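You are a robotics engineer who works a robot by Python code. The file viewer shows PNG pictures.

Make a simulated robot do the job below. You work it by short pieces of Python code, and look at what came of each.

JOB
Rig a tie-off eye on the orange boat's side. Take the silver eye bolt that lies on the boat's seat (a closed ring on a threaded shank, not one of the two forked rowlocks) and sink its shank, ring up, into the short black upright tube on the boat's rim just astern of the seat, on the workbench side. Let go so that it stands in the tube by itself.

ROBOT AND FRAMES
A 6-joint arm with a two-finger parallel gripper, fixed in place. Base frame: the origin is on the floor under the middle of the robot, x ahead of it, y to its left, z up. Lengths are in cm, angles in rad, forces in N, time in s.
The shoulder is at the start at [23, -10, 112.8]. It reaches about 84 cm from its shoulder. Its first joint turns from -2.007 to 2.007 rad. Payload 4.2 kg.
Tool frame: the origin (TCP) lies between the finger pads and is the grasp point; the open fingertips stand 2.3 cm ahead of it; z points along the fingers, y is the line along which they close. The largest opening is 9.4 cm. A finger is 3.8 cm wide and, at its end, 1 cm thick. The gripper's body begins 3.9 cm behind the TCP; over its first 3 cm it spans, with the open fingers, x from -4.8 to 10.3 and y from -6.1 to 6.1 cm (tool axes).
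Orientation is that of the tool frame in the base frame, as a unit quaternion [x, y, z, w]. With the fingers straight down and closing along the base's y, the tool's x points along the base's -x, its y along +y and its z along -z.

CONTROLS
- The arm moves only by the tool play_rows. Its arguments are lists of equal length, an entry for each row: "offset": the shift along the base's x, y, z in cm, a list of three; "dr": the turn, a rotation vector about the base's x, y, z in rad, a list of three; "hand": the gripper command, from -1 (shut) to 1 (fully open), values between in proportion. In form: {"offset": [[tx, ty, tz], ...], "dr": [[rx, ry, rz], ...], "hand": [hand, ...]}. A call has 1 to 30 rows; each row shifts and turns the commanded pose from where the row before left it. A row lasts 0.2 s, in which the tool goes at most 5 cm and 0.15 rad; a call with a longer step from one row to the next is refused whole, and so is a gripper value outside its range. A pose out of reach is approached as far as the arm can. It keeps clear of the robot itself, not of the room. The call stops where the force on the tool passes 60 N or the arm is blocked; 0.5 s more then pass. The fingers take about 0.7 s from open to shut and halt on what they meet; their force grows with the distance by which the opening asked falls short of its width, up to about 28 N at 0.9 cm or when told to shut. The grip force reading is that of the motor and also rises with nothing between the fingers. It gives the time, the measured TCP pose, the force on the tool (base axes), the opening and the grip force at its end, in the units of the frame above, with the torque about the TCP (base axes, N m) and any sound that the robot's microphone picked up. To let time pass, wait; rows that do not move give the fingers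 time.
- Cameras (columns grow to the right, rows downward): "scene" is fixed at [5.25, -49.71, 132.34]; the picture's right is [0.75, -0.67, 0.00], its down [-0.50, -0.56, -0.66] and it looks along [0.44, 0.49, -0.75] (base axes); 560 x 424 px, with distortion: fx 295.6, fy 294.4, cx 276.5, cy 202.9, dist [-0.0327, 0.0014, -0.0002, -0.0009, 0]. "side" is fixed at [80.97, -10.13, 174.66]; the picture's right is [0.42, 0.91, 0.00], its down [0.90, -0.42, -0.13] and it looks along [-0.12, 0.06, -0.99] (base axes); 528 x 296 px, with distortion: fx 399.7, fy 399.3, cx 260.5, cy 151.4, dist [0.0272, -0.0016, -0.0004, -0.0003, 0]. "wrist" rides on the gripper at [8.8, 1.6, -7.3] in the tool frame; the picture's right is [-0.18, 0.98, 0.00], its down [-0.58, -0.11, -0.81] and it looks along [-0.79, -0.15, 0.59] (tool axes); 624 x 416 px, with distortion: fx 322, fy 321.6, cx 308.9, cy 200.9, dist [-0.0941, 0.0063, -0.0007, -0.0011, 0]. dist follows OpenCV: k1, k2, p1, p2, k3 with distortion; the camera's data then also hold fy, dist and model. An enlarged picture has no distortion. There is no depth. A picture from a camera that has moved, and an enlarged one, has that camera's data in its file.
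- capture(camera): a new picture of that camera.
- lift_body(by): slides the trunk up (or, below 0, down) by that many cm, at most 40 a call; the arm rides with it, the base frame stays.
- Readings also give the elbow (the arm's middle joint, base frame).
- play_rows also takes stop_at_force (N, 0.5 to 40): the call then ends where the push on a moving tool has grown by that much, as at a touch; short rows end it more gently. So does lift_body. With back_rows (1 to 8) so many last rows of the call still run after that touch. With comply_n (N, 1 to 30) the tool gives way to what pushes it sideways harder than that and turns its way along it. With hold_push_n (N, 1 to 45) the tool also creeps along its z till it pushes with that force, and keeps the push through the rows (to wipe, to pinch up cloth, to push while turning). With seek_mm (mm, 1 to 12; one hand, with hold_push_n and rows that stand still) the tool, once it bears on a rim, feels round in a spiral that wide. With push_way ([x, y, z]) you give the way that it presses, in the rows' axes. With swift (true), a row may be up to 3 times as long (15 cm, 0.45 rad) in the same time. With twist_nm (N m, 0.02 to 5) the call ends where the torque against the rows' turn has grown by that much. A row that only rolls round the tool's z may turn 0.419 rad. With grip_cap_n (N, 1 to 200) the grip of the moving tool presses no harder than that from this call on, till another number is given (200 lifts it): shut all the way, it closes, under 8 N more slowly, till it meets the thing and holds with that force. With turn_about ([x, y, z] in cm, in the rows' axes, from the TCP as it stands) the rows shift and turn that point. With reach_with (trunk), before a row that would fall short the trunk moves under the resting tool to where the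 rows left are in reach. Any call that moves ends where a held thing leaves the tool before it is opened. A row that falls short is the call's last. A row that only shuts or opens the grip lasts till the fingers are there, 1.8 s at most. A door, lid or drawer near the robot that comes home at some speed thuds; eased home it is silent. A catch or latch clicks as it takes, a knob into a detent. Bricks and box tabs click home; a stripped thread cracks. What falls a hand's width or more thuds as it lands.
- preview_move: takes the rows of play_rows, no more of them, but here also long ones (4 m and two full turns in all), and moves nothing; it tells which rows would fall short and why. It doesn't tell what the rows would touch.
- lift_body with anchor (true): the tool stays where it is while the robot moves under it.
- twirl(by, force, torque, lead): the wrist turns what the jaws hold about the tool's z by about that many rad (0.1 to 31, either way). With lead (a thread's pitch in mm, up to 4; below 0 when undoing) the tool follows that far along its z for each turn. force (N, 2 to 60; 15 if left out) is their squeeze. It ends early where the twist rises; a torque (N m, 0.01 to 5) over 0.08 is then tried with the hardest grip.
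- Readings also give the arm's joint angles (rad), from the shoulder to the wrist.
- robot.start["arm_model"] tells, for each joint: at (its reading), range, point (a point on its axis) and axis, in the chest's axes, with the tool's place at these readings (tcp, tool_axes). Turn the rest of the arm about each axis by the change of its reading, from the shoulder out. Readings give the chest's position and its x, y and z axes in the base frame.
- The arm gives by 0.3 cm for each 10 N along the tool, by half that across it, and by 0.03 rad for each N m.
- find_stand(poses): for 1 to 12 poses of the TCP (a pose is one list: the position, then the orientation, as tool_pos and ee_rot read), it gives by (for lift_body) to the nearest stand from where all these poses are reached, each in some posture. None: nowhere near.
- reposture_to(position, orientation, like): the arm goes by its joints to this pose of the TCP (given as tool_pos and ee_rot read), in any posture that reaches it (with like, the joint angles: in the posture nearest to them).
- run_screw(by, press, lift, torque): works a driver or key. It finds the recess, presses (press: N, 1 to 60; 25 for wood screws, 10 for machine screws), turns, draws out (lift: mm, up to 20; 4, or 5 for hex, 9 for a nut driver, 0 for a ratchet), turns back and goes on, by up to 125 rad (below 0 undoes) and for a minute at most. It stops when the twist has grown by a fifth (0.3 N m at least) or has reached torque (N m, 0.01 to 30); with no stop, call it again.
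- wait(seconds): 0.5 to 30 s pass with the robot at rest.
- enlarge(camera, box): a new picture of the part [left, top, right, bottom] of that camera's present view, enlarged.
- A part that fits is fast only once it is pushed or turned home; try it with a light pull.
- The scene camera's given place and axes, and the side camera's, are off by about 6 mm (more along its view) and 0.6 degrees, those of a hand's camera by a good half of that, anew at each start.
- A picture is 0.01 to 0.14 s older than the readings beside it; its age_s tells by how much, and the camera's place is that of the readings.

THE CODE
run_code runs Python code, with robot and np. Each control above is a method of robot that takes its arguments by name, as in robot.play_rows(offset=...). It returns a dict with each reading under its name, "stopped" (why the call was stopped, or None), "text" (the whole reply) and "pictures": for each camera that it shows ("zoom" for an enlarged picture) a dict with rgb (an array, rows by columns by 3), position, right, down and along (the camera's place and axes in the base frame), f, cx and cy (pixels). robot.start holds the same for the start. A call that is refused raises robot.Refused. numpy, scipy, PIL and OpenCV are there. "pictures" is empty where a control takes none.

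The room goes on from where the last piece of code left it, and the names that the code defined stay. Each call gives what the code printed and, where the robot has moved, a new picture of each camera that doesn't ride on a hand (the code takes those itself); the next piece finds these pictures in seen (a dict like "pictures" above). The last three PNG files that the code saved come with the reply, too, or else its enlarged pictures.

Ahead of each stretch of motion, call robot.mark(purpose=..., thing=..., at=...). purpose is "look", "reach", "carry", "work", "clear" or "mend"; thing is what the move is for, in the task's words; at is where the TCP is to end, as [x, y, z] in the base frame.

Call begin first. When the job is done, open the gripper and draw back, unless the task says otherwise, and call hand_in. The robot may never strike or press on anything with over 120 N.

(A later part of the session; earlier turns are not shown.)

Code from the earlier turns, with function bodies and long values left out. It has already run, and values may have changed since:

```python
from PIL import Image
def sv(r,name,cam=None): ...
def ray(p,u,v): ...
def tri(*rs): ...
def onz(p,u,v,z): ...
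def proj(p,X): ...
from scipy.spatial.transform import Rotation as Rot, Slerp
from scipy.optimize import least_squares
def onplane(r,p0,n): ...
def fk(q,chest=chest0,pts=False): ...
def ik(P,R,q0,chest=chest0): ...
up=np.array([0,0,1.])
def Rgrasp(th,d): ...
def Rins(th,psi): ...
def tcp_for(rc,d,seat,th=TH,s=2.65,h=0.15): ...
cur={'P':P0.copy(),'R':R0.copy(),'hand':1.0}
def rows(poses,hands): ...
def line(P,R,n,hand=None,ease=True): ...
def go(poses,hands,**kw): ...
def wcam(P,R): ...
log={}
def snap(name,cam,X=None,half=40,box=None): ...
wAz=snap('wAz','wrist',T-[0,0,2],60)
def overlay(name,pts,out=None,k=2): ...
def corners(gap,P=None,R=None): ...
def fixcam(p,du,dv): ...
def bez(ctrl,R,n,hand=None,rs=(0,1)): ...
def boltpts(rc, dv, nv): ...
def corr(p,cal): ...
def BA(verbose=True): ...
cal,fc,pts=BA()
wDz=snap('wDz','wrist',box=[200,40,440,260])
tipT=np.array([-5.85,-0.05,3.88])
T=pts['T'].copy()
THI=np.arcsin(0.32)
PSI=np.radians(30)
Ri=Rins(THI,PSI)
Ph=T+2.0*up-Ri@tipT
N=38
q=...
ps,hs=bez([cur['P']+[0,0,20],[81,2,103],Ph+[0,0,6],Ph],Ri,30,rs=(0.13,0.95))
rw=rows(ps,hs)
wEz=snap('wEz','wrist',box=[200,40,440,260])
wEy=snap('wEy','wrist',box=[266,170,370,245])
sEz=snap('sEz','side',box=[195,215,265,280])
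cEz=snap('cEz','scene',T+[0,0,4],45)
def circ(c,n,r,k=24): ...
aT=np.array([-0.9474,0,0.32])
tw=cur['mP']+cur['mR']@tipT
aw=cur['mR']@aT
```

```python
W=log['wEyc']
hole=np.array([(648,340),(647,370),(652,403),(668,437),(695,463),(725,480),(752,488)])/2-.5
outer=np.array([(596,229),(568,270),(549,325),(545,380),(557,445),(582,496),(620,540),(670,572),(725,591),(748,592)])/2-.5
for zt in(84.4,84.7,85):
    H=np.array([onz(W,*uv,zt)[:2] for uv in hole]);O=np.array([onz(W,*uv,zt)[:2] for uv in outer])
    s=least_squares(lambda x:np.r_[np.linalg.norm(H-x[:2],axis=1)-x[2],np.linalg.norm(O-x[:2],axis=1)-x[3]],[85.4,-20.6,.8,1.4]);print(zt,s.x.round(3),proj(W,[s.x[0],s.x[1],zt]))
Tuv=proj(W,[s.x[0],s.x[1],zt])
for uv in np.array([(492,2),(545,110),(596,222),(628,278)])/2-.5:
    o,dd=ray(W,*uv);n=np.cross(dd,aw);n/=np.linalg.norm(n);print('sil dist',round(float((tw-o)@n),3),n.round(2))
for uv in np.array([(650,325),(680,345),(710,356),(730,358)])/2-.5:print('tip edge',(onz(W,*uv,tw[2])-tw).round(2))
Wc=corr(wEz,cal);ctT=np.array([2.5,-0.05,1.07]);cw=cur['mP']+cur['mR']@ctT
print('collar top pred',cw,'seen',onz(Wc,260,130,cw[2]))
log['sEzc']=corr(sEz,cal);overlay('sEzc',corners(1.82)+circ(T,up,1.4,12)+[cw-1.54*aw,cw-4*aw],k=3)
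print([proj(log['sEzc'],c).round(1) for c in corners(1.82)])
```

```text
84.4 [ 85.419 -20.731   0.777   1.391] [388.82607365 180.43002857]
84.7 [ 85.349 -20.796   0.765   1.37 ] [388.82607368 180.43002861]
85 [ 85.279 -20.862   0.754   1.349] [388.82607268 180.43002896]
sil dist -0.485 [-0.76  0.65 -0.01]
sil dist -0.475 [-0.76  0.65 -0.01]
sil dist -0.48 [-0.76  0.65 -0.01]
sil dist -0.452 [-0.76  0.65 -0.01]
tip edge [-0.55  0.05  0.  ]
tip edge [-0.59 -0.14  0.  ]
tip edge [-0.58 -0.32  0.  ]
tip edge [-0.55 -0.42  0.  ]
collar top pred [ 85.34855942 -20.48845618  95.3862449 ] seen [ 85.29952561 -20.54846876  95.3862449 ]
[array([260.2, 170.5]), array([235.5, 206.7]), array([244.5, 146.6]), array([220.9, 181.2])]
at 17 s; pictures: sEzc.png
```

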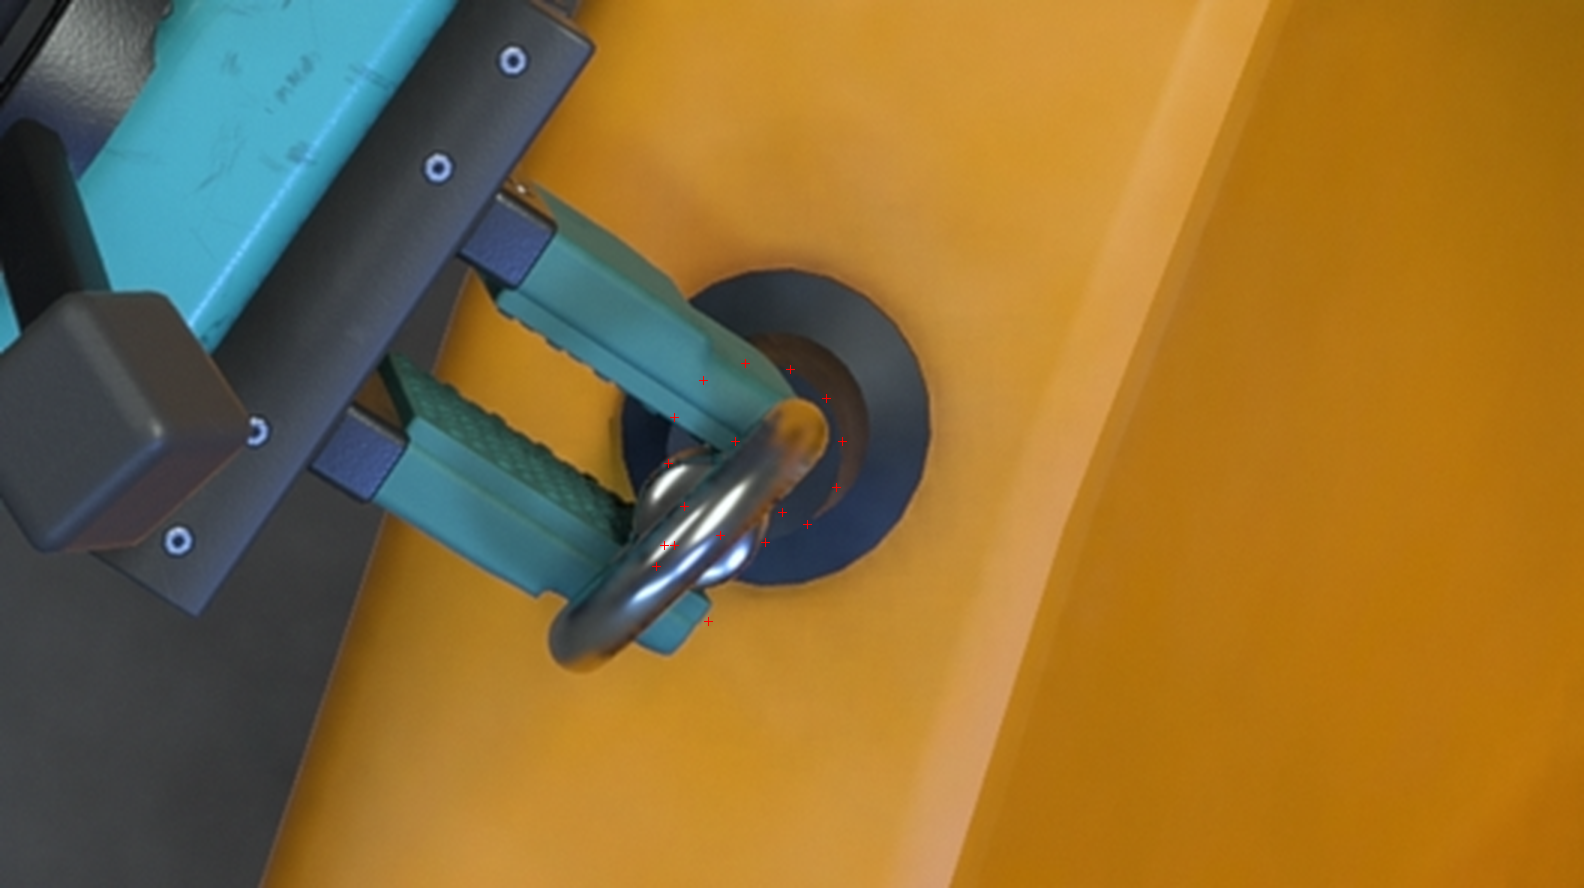

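```python
tipc=cur['P']+cur['R']@tipT
Rn=Rot.from_rotvec([0.011,0.007,0]).as_matrix()@cur['R']
Pn=tipc+np.array([0.01,-0.09,0])-Rn@tipT
ps,hs=line(Pn-[0,0,1.4],Rn,4,ease=False)
z=1.4
for st in [0.2]*6+[0.3]+[0.4]*6+[0.3,0.2,0.1]:
    z+=st;ps.append((Pn-[0,0,z],Rn));hs.append(-1)
print(z)
robot.mark(purpose='carry',thing='silver eye bolt',at=ps[-1][0].round(1).tolist())
r=go(ps,hs,stop_at_force=4)
wFz=snap('wFz','wrist',box=[200,40,440,260]);sFz=snap('sFz','side',box=[195,215,265,280]);cFz=snap('cFz','scene',T+[0,0,2],45)
```

```text
5.9
t: 21.6
tool_pos: [83.88, -21.64, 87.31]
ee_rot: [0.785, 0.207, 0.562, -0.158]
force: [0.1, -0.7, -2.4]
torque: [0.02, -0.01, -0.01]
finger_gap: 1.68
grasp_force: 25.6
joint angles: [0.538, 1.375, 0.0, 1.316, -1.042, -0.278, 2.194]
elbow: [53.18, -28.1, 115.8]
joints allow a turn about the tool's z of: [0.698, -5.061]
trunk travel left (down, up): [-72.3, 26.7]
chest position: [23.0, -0.06, 112.65]
chest axes: [[1.0, 0.0, -0.0002], [0.0, 1.0, 0.0001], [0.0002, -0.0001, 1.0]]
err [ 0.01 -0.11 -0.26] [ 0.0032 -0.0008  0.0031]
wFz.png (414, 624, 3) {'position': array([ 81.23, -25.23,  97.86]), 'right': array([ 0.4398, -0.8782, -0.1882]), 'down': array([-0.8788, -0.3774, -0.2921]), 'along': array([ 0.1855,  0.2939, -0.9377]), 'f': 583.6, 'cx': 289.9, 'cy': 304.3, 'age_s': 0.02}
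sFz.png (296, 528, 3) {'position': array([ 80.97, -10.13, 174.66]), 'right': array([0.4242, 0.9056, 0.    ]), 'down': array([ 0.8974, -0.4203, -0.1342]), 'along': array([-0.1215,  0.0569, -0.991 ]), 'f': 1824.8, 'cx': 402.8, 'cy': -290.3, 'age_s': 0.048}
cFz.png (420, 560, 3) {'position': array([  5.25, -49.71, 132.34]), 'right': array([ 0.7458, -0.6662,  0.    ]), 'down': array([-0.5002, -0.56  , -0.6605]), 'along': array([ 0.44  ,  0.4926, -0.7508]), 'f': 1759.4, 'cx': -563.8, 'cy': 767.7, 'age_s': 0.03}
at 22 s; pictures: scene, side, wFz.png, sFz.png, cFz.png
```

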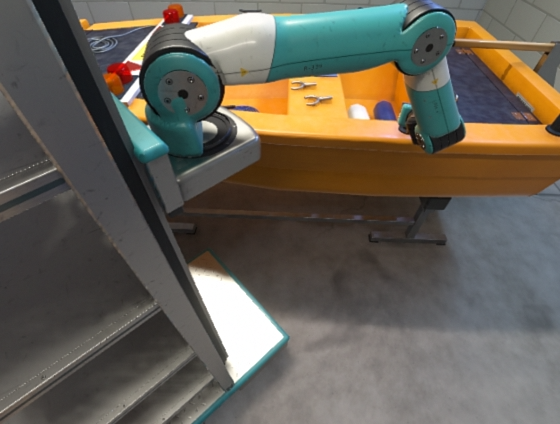

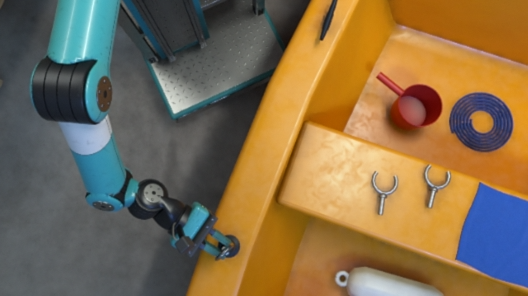

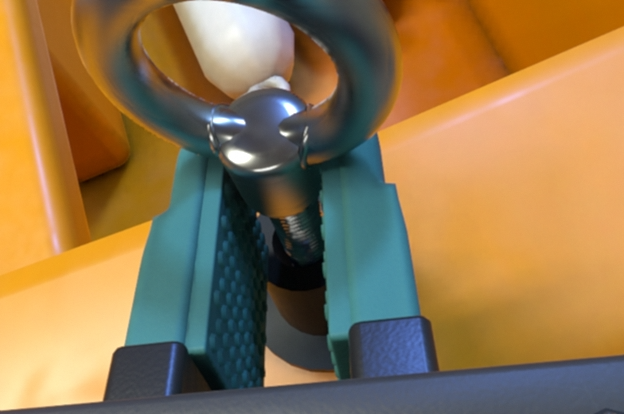

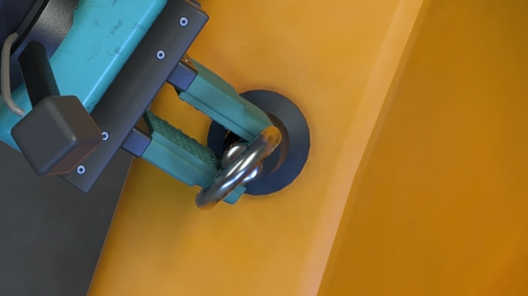

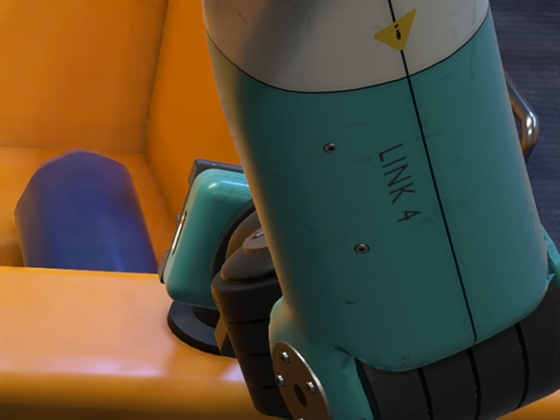

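```python
robot.mark(purpose='clear',thing='silver eye bolt',at=cur['P'].round(1).tolist())
hh=[-0.75,-0.58,-0.45,-0.33,-0.22,-0.12,-0.04,0.04,0.2,0.5]
r=go([(cur['P'],cur['R'])]*len(hh),hh)
wG=snap('wG','wrist');wGz=snap('wGz','wrist',box=[200,40,440,260]);sGz=snap('sGz','side',box=[195,215,265,280])
```

```text
t: 29.6
tool_pos: [83.85, -21.64, 87.32]
ee_rot: [0.786, 0.206, 0.561, -0.157]
force: [-0.8, 0.0, 0.5]
mean force: [-0.02, -0.01, -0.13]
torque: [-0.02, -0.03, 0.01]
finger_gap: 7.02
grasp_force: 0.1
joint angles: [0.538, 1.375, 0.0, 1.318, -1.04, -0.276, 2.196]
elbow: [53.03, -28.02, 116.38]
joints allow a turn about the tool's z of: [0.698, -5.061]
trunk travel left (down, up): [-72.3, 26.7]
chest position: [22.99, -0.05, 112.65]
chest axes: [[1.0, 0.0, -0.0001], [0.0, 1.0, 0.0001], [0.0001, -0.0001, 1.0]]
err [-0.02 -0.11 -0.25] [0.002  0.0018 0.0003]
wG.png (416, 624, 3) {'position': array([ 81.28, -25.31,  97.86]), 'right': array([ 0.4405, -0.8778, -0.1884]), 'down': array([-0.8784, -0.3779, -0.2927]), 'along': array([ 0.1857,  0.2944, -0.9375]), 'f': 322.0, 'cx': 308.9, 'cy': 200.9, 'fy': 321.6, 'dist': array([-0.0941,  0.0063, -0.0007, -0.0011,  0.    ]), 'model': 'radial', 'age_s': 0.03}
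wGz.png (414, 624, 3) {'position': array([ 81.28, -25.31,  97.86]), 'right': array([ 0.4405, -0.8778, -0.1884]), 'down': array([-0.8784, -0.3779, -0.2927]), 'along': array([ 0.1857,  0.2944, -0.9375]), 'f': 583.6, 'cx': 289.9, 'cy': 304.3, 'age_s': 0.03}
sGz.png (296, 528, 3) {'position': array([ 80.97, -10.13, 174.66]), 'right': array([0.4242, 0.9056, 0.    ]), 'down': array([ 0.8974, -0.4203, -0.1342]), 'along': array([-0.1215,  0.0569, -0.991 ]), 'f': 1824.8, 'cx': 402.8, 'cy': -290.3, 'age_s': 0.025}
at 30 s; pictures: scene, side, wG.png, wGz.png, sGz.png
```

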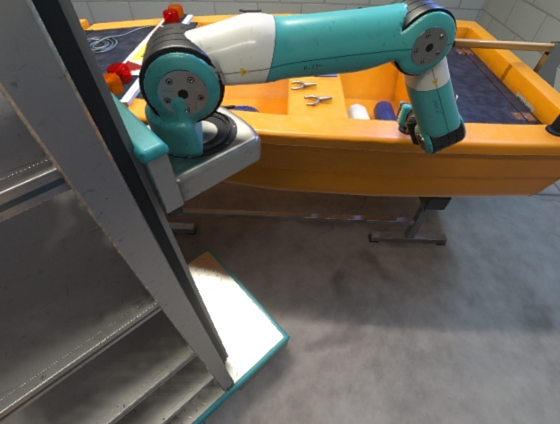

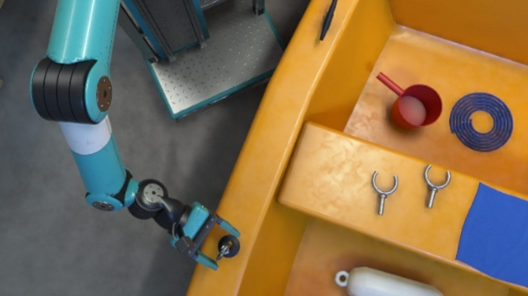

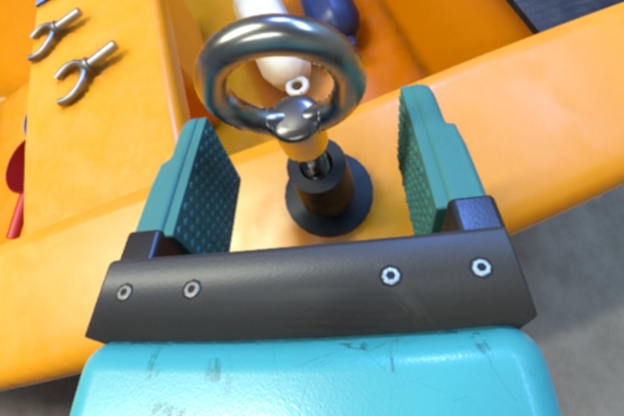

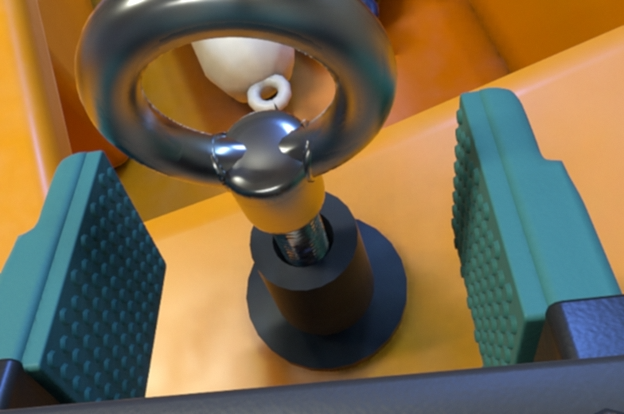

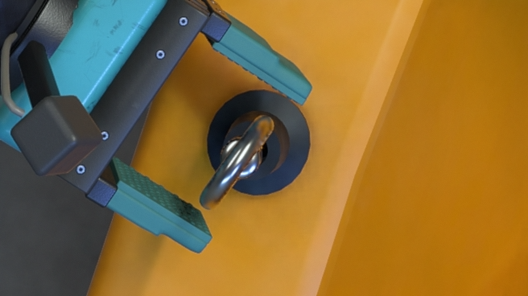

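```python
Wg=corr(wGz,cal);Sg=corr(sGz,cal);Wf=corr(wFz,cal);Sf=corr(sFz,cal)
# collar top face: apparent width before and after release
a=snap('wGy','wrist',box=[250,80,354,190])
print('held collar top',log['wFz']['tP']+log['wFz']['tR']@ctT,'held tip',log['wFz']['tP']+log['wFz']['tR']@tipT)
def ang(p,a,b):return np.arccos(ray(p,*a)[1]@ray(p,*b)[1])
print('ring ang held',ang(Wf,(72,20),(400,60)),'free',ang(Wg,(76,65),(396,70)))
for nm,p,a_,b_ in(('held',Wf,(72,20),(400,60)),('free',Wg,(76,65),(396,70))):
    m=ray(p,*a_)[1]+ray(p,*b_)[1];m/=np.linalg.norm(m);print(nm,p['position']+m*2.42/np.tan(ang(p,a_,b_)/2))
print('flange top',tri(ray(corr(log['z2'],cal),258.5,142),ray(corr(log['s3'],cal),270,250),ray(corr(wAz,cal),278,115)))
WA=corr(wAz,cal);hd=(WA['position']-T)*[1,1,0];hd/=np.linalg.norm(hd)
print('flange edge top/bottom',onplane(ray(WA,278,63),T+2.6*hd,hd),onplane(ray(WA,278,44),T+2.6*hd,hd))
```

```text
wGy.png (414, 624, 3) {'position': array([ 81.28, -25.31,  97.86]), 'right': array([ 0.4405, -0.8778, -0.1884]), 'down': array([-0.8784, -0.3779, -0.2927]), 'along': array([ 0.1857,  0.2944, -0.9375]), 'f': 1189.4, 'cx': 337.7, 'cy': 454.1, 'age_s': 0.03}
held collar top [ 85.4354074  -20.71380395  89.3398445 ] held tip [ 85.37212601 -20.5937174   80.53074837]
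ring ang held 0.49930616702951225 free 0.4941394696058817
held [ 85.7606314  -20.65442603  91.09139169]
free [ 85.56968512 -20.73098413  90.79282763]
flange top (array([ 85.35, -20.4 ,  80.45]), [0.03, 0.04, 0.04])
flange edge top/bottom [ 83.34424327 -18.75806066  80.6376177 ] [ 83.35944664 -18.73856736  80.15699709]
at 30 s; pictures: wGy.png
```

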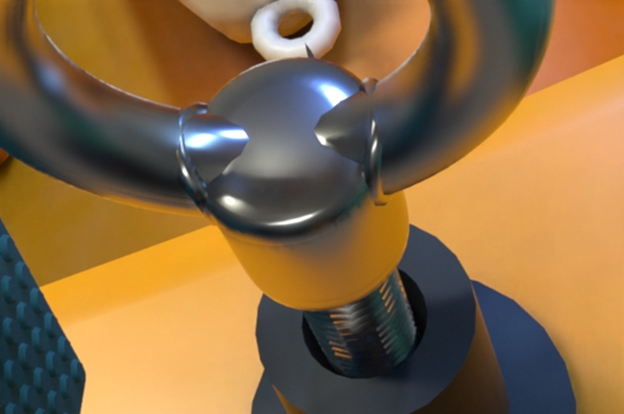

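```python
Pe=cur['P']-13*cur['R'][:,2]+7*up
ps,hs=bez([cur['P']-8*cur['R'][:,2],Pe],cur['R'],10,hand=1.0)
print(ik(Pe,cur['R'],cur['q']))
robot.mark(purpose='clear',thing='silver eye bolt',at=Pe.round(1).tolist())
r=go(ps,hs)
cH=snap('cH','scene',T+[0,0,2],45);sH=snap('sH','side',box=[195,215,265,280])
```

```text
(array([ 0.79029381,  1.01395141,  0.        ,  1.79184306, -1.17747361,
       -0.11794054,  1.98576852]), np.float64(2.180102251638359e-15))
t: 32.1
tool_pos: [73.24, -27.72, 98.7]
ee_rot: [0.786, 0.205, 0.563, -0.154]
force: [0.2, 0.4, -0.6]
torque: [0.03, 0.02, 0.0]
finger_gap: 9.25
grasp_force: 0.0
joint angles: [0.792, 1.018, 0.0, 1.796, -1.178, -0.124, 1.977]
elbow: [45.52, -32.27, 128.12]
joints allow a turn about the tool's z of: [0.873, -4.887]
trunk travel left (down, up): [-72.3, 26.7]
chest position: [22.99, -0.05, 112.65]
chest axes: [[1.0, 0.0, 0.0], [0.0, 1.0, 0.0001], [0.0, -0.0001, 1.0]]
err [ 0.01  0.01 -0.04] [-0.0007 -0.0023 -0.0053]
cH.png (420, 560, 3) {'position': array([  5.25, -49.71, 132.34]), 'right': array([ 0.7458, -0.6662,  0.    ]), 'down': array([-0.5002, -0.56  , -0.6605]), 'along': array([ 0.44  ,  0.4926, -0.7508]), 'f': 1759.4, 'cx': -563.8, 'cy': 767.7, 'age_s': 0.05}
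sH.png (296, 528, 3) {'position': array([ 80.97, -10.13, 174.66]), 'right': array([0.4242, 0.9056, 0.    ]), 'down': array([ 0.8974, -0.4203, -0.1342]), 'along': array([-0.1215,  0.0569, -0.991 ]), 'f': 1824.8, 'cx': 402.8, 'cy': -290.3, 'age_s': 0.034}
at 32 s; pictures: scene, side, cH.png, sH.png
```

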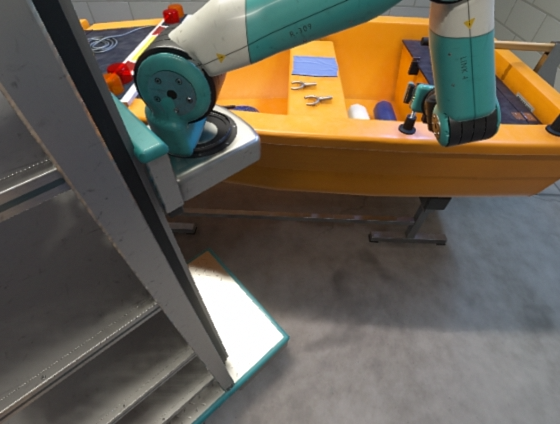

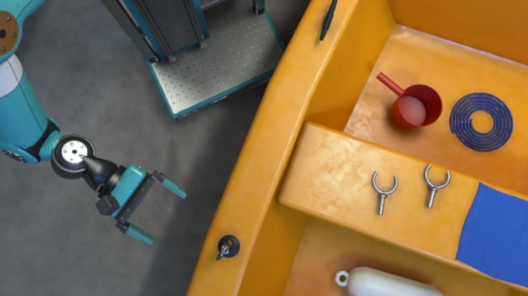

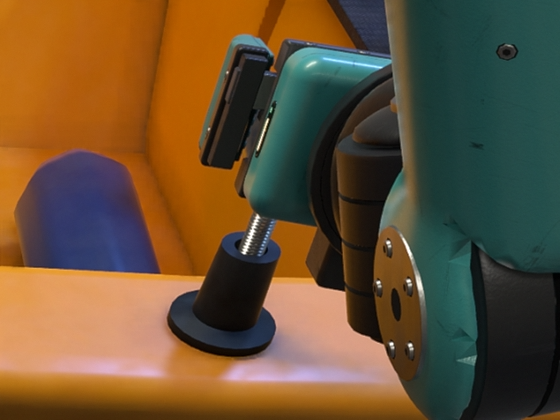

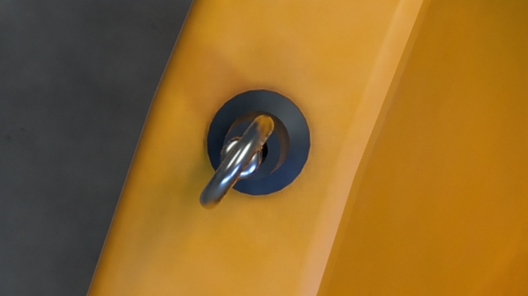

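Request:
hand_in()

```text
Handed in.
```

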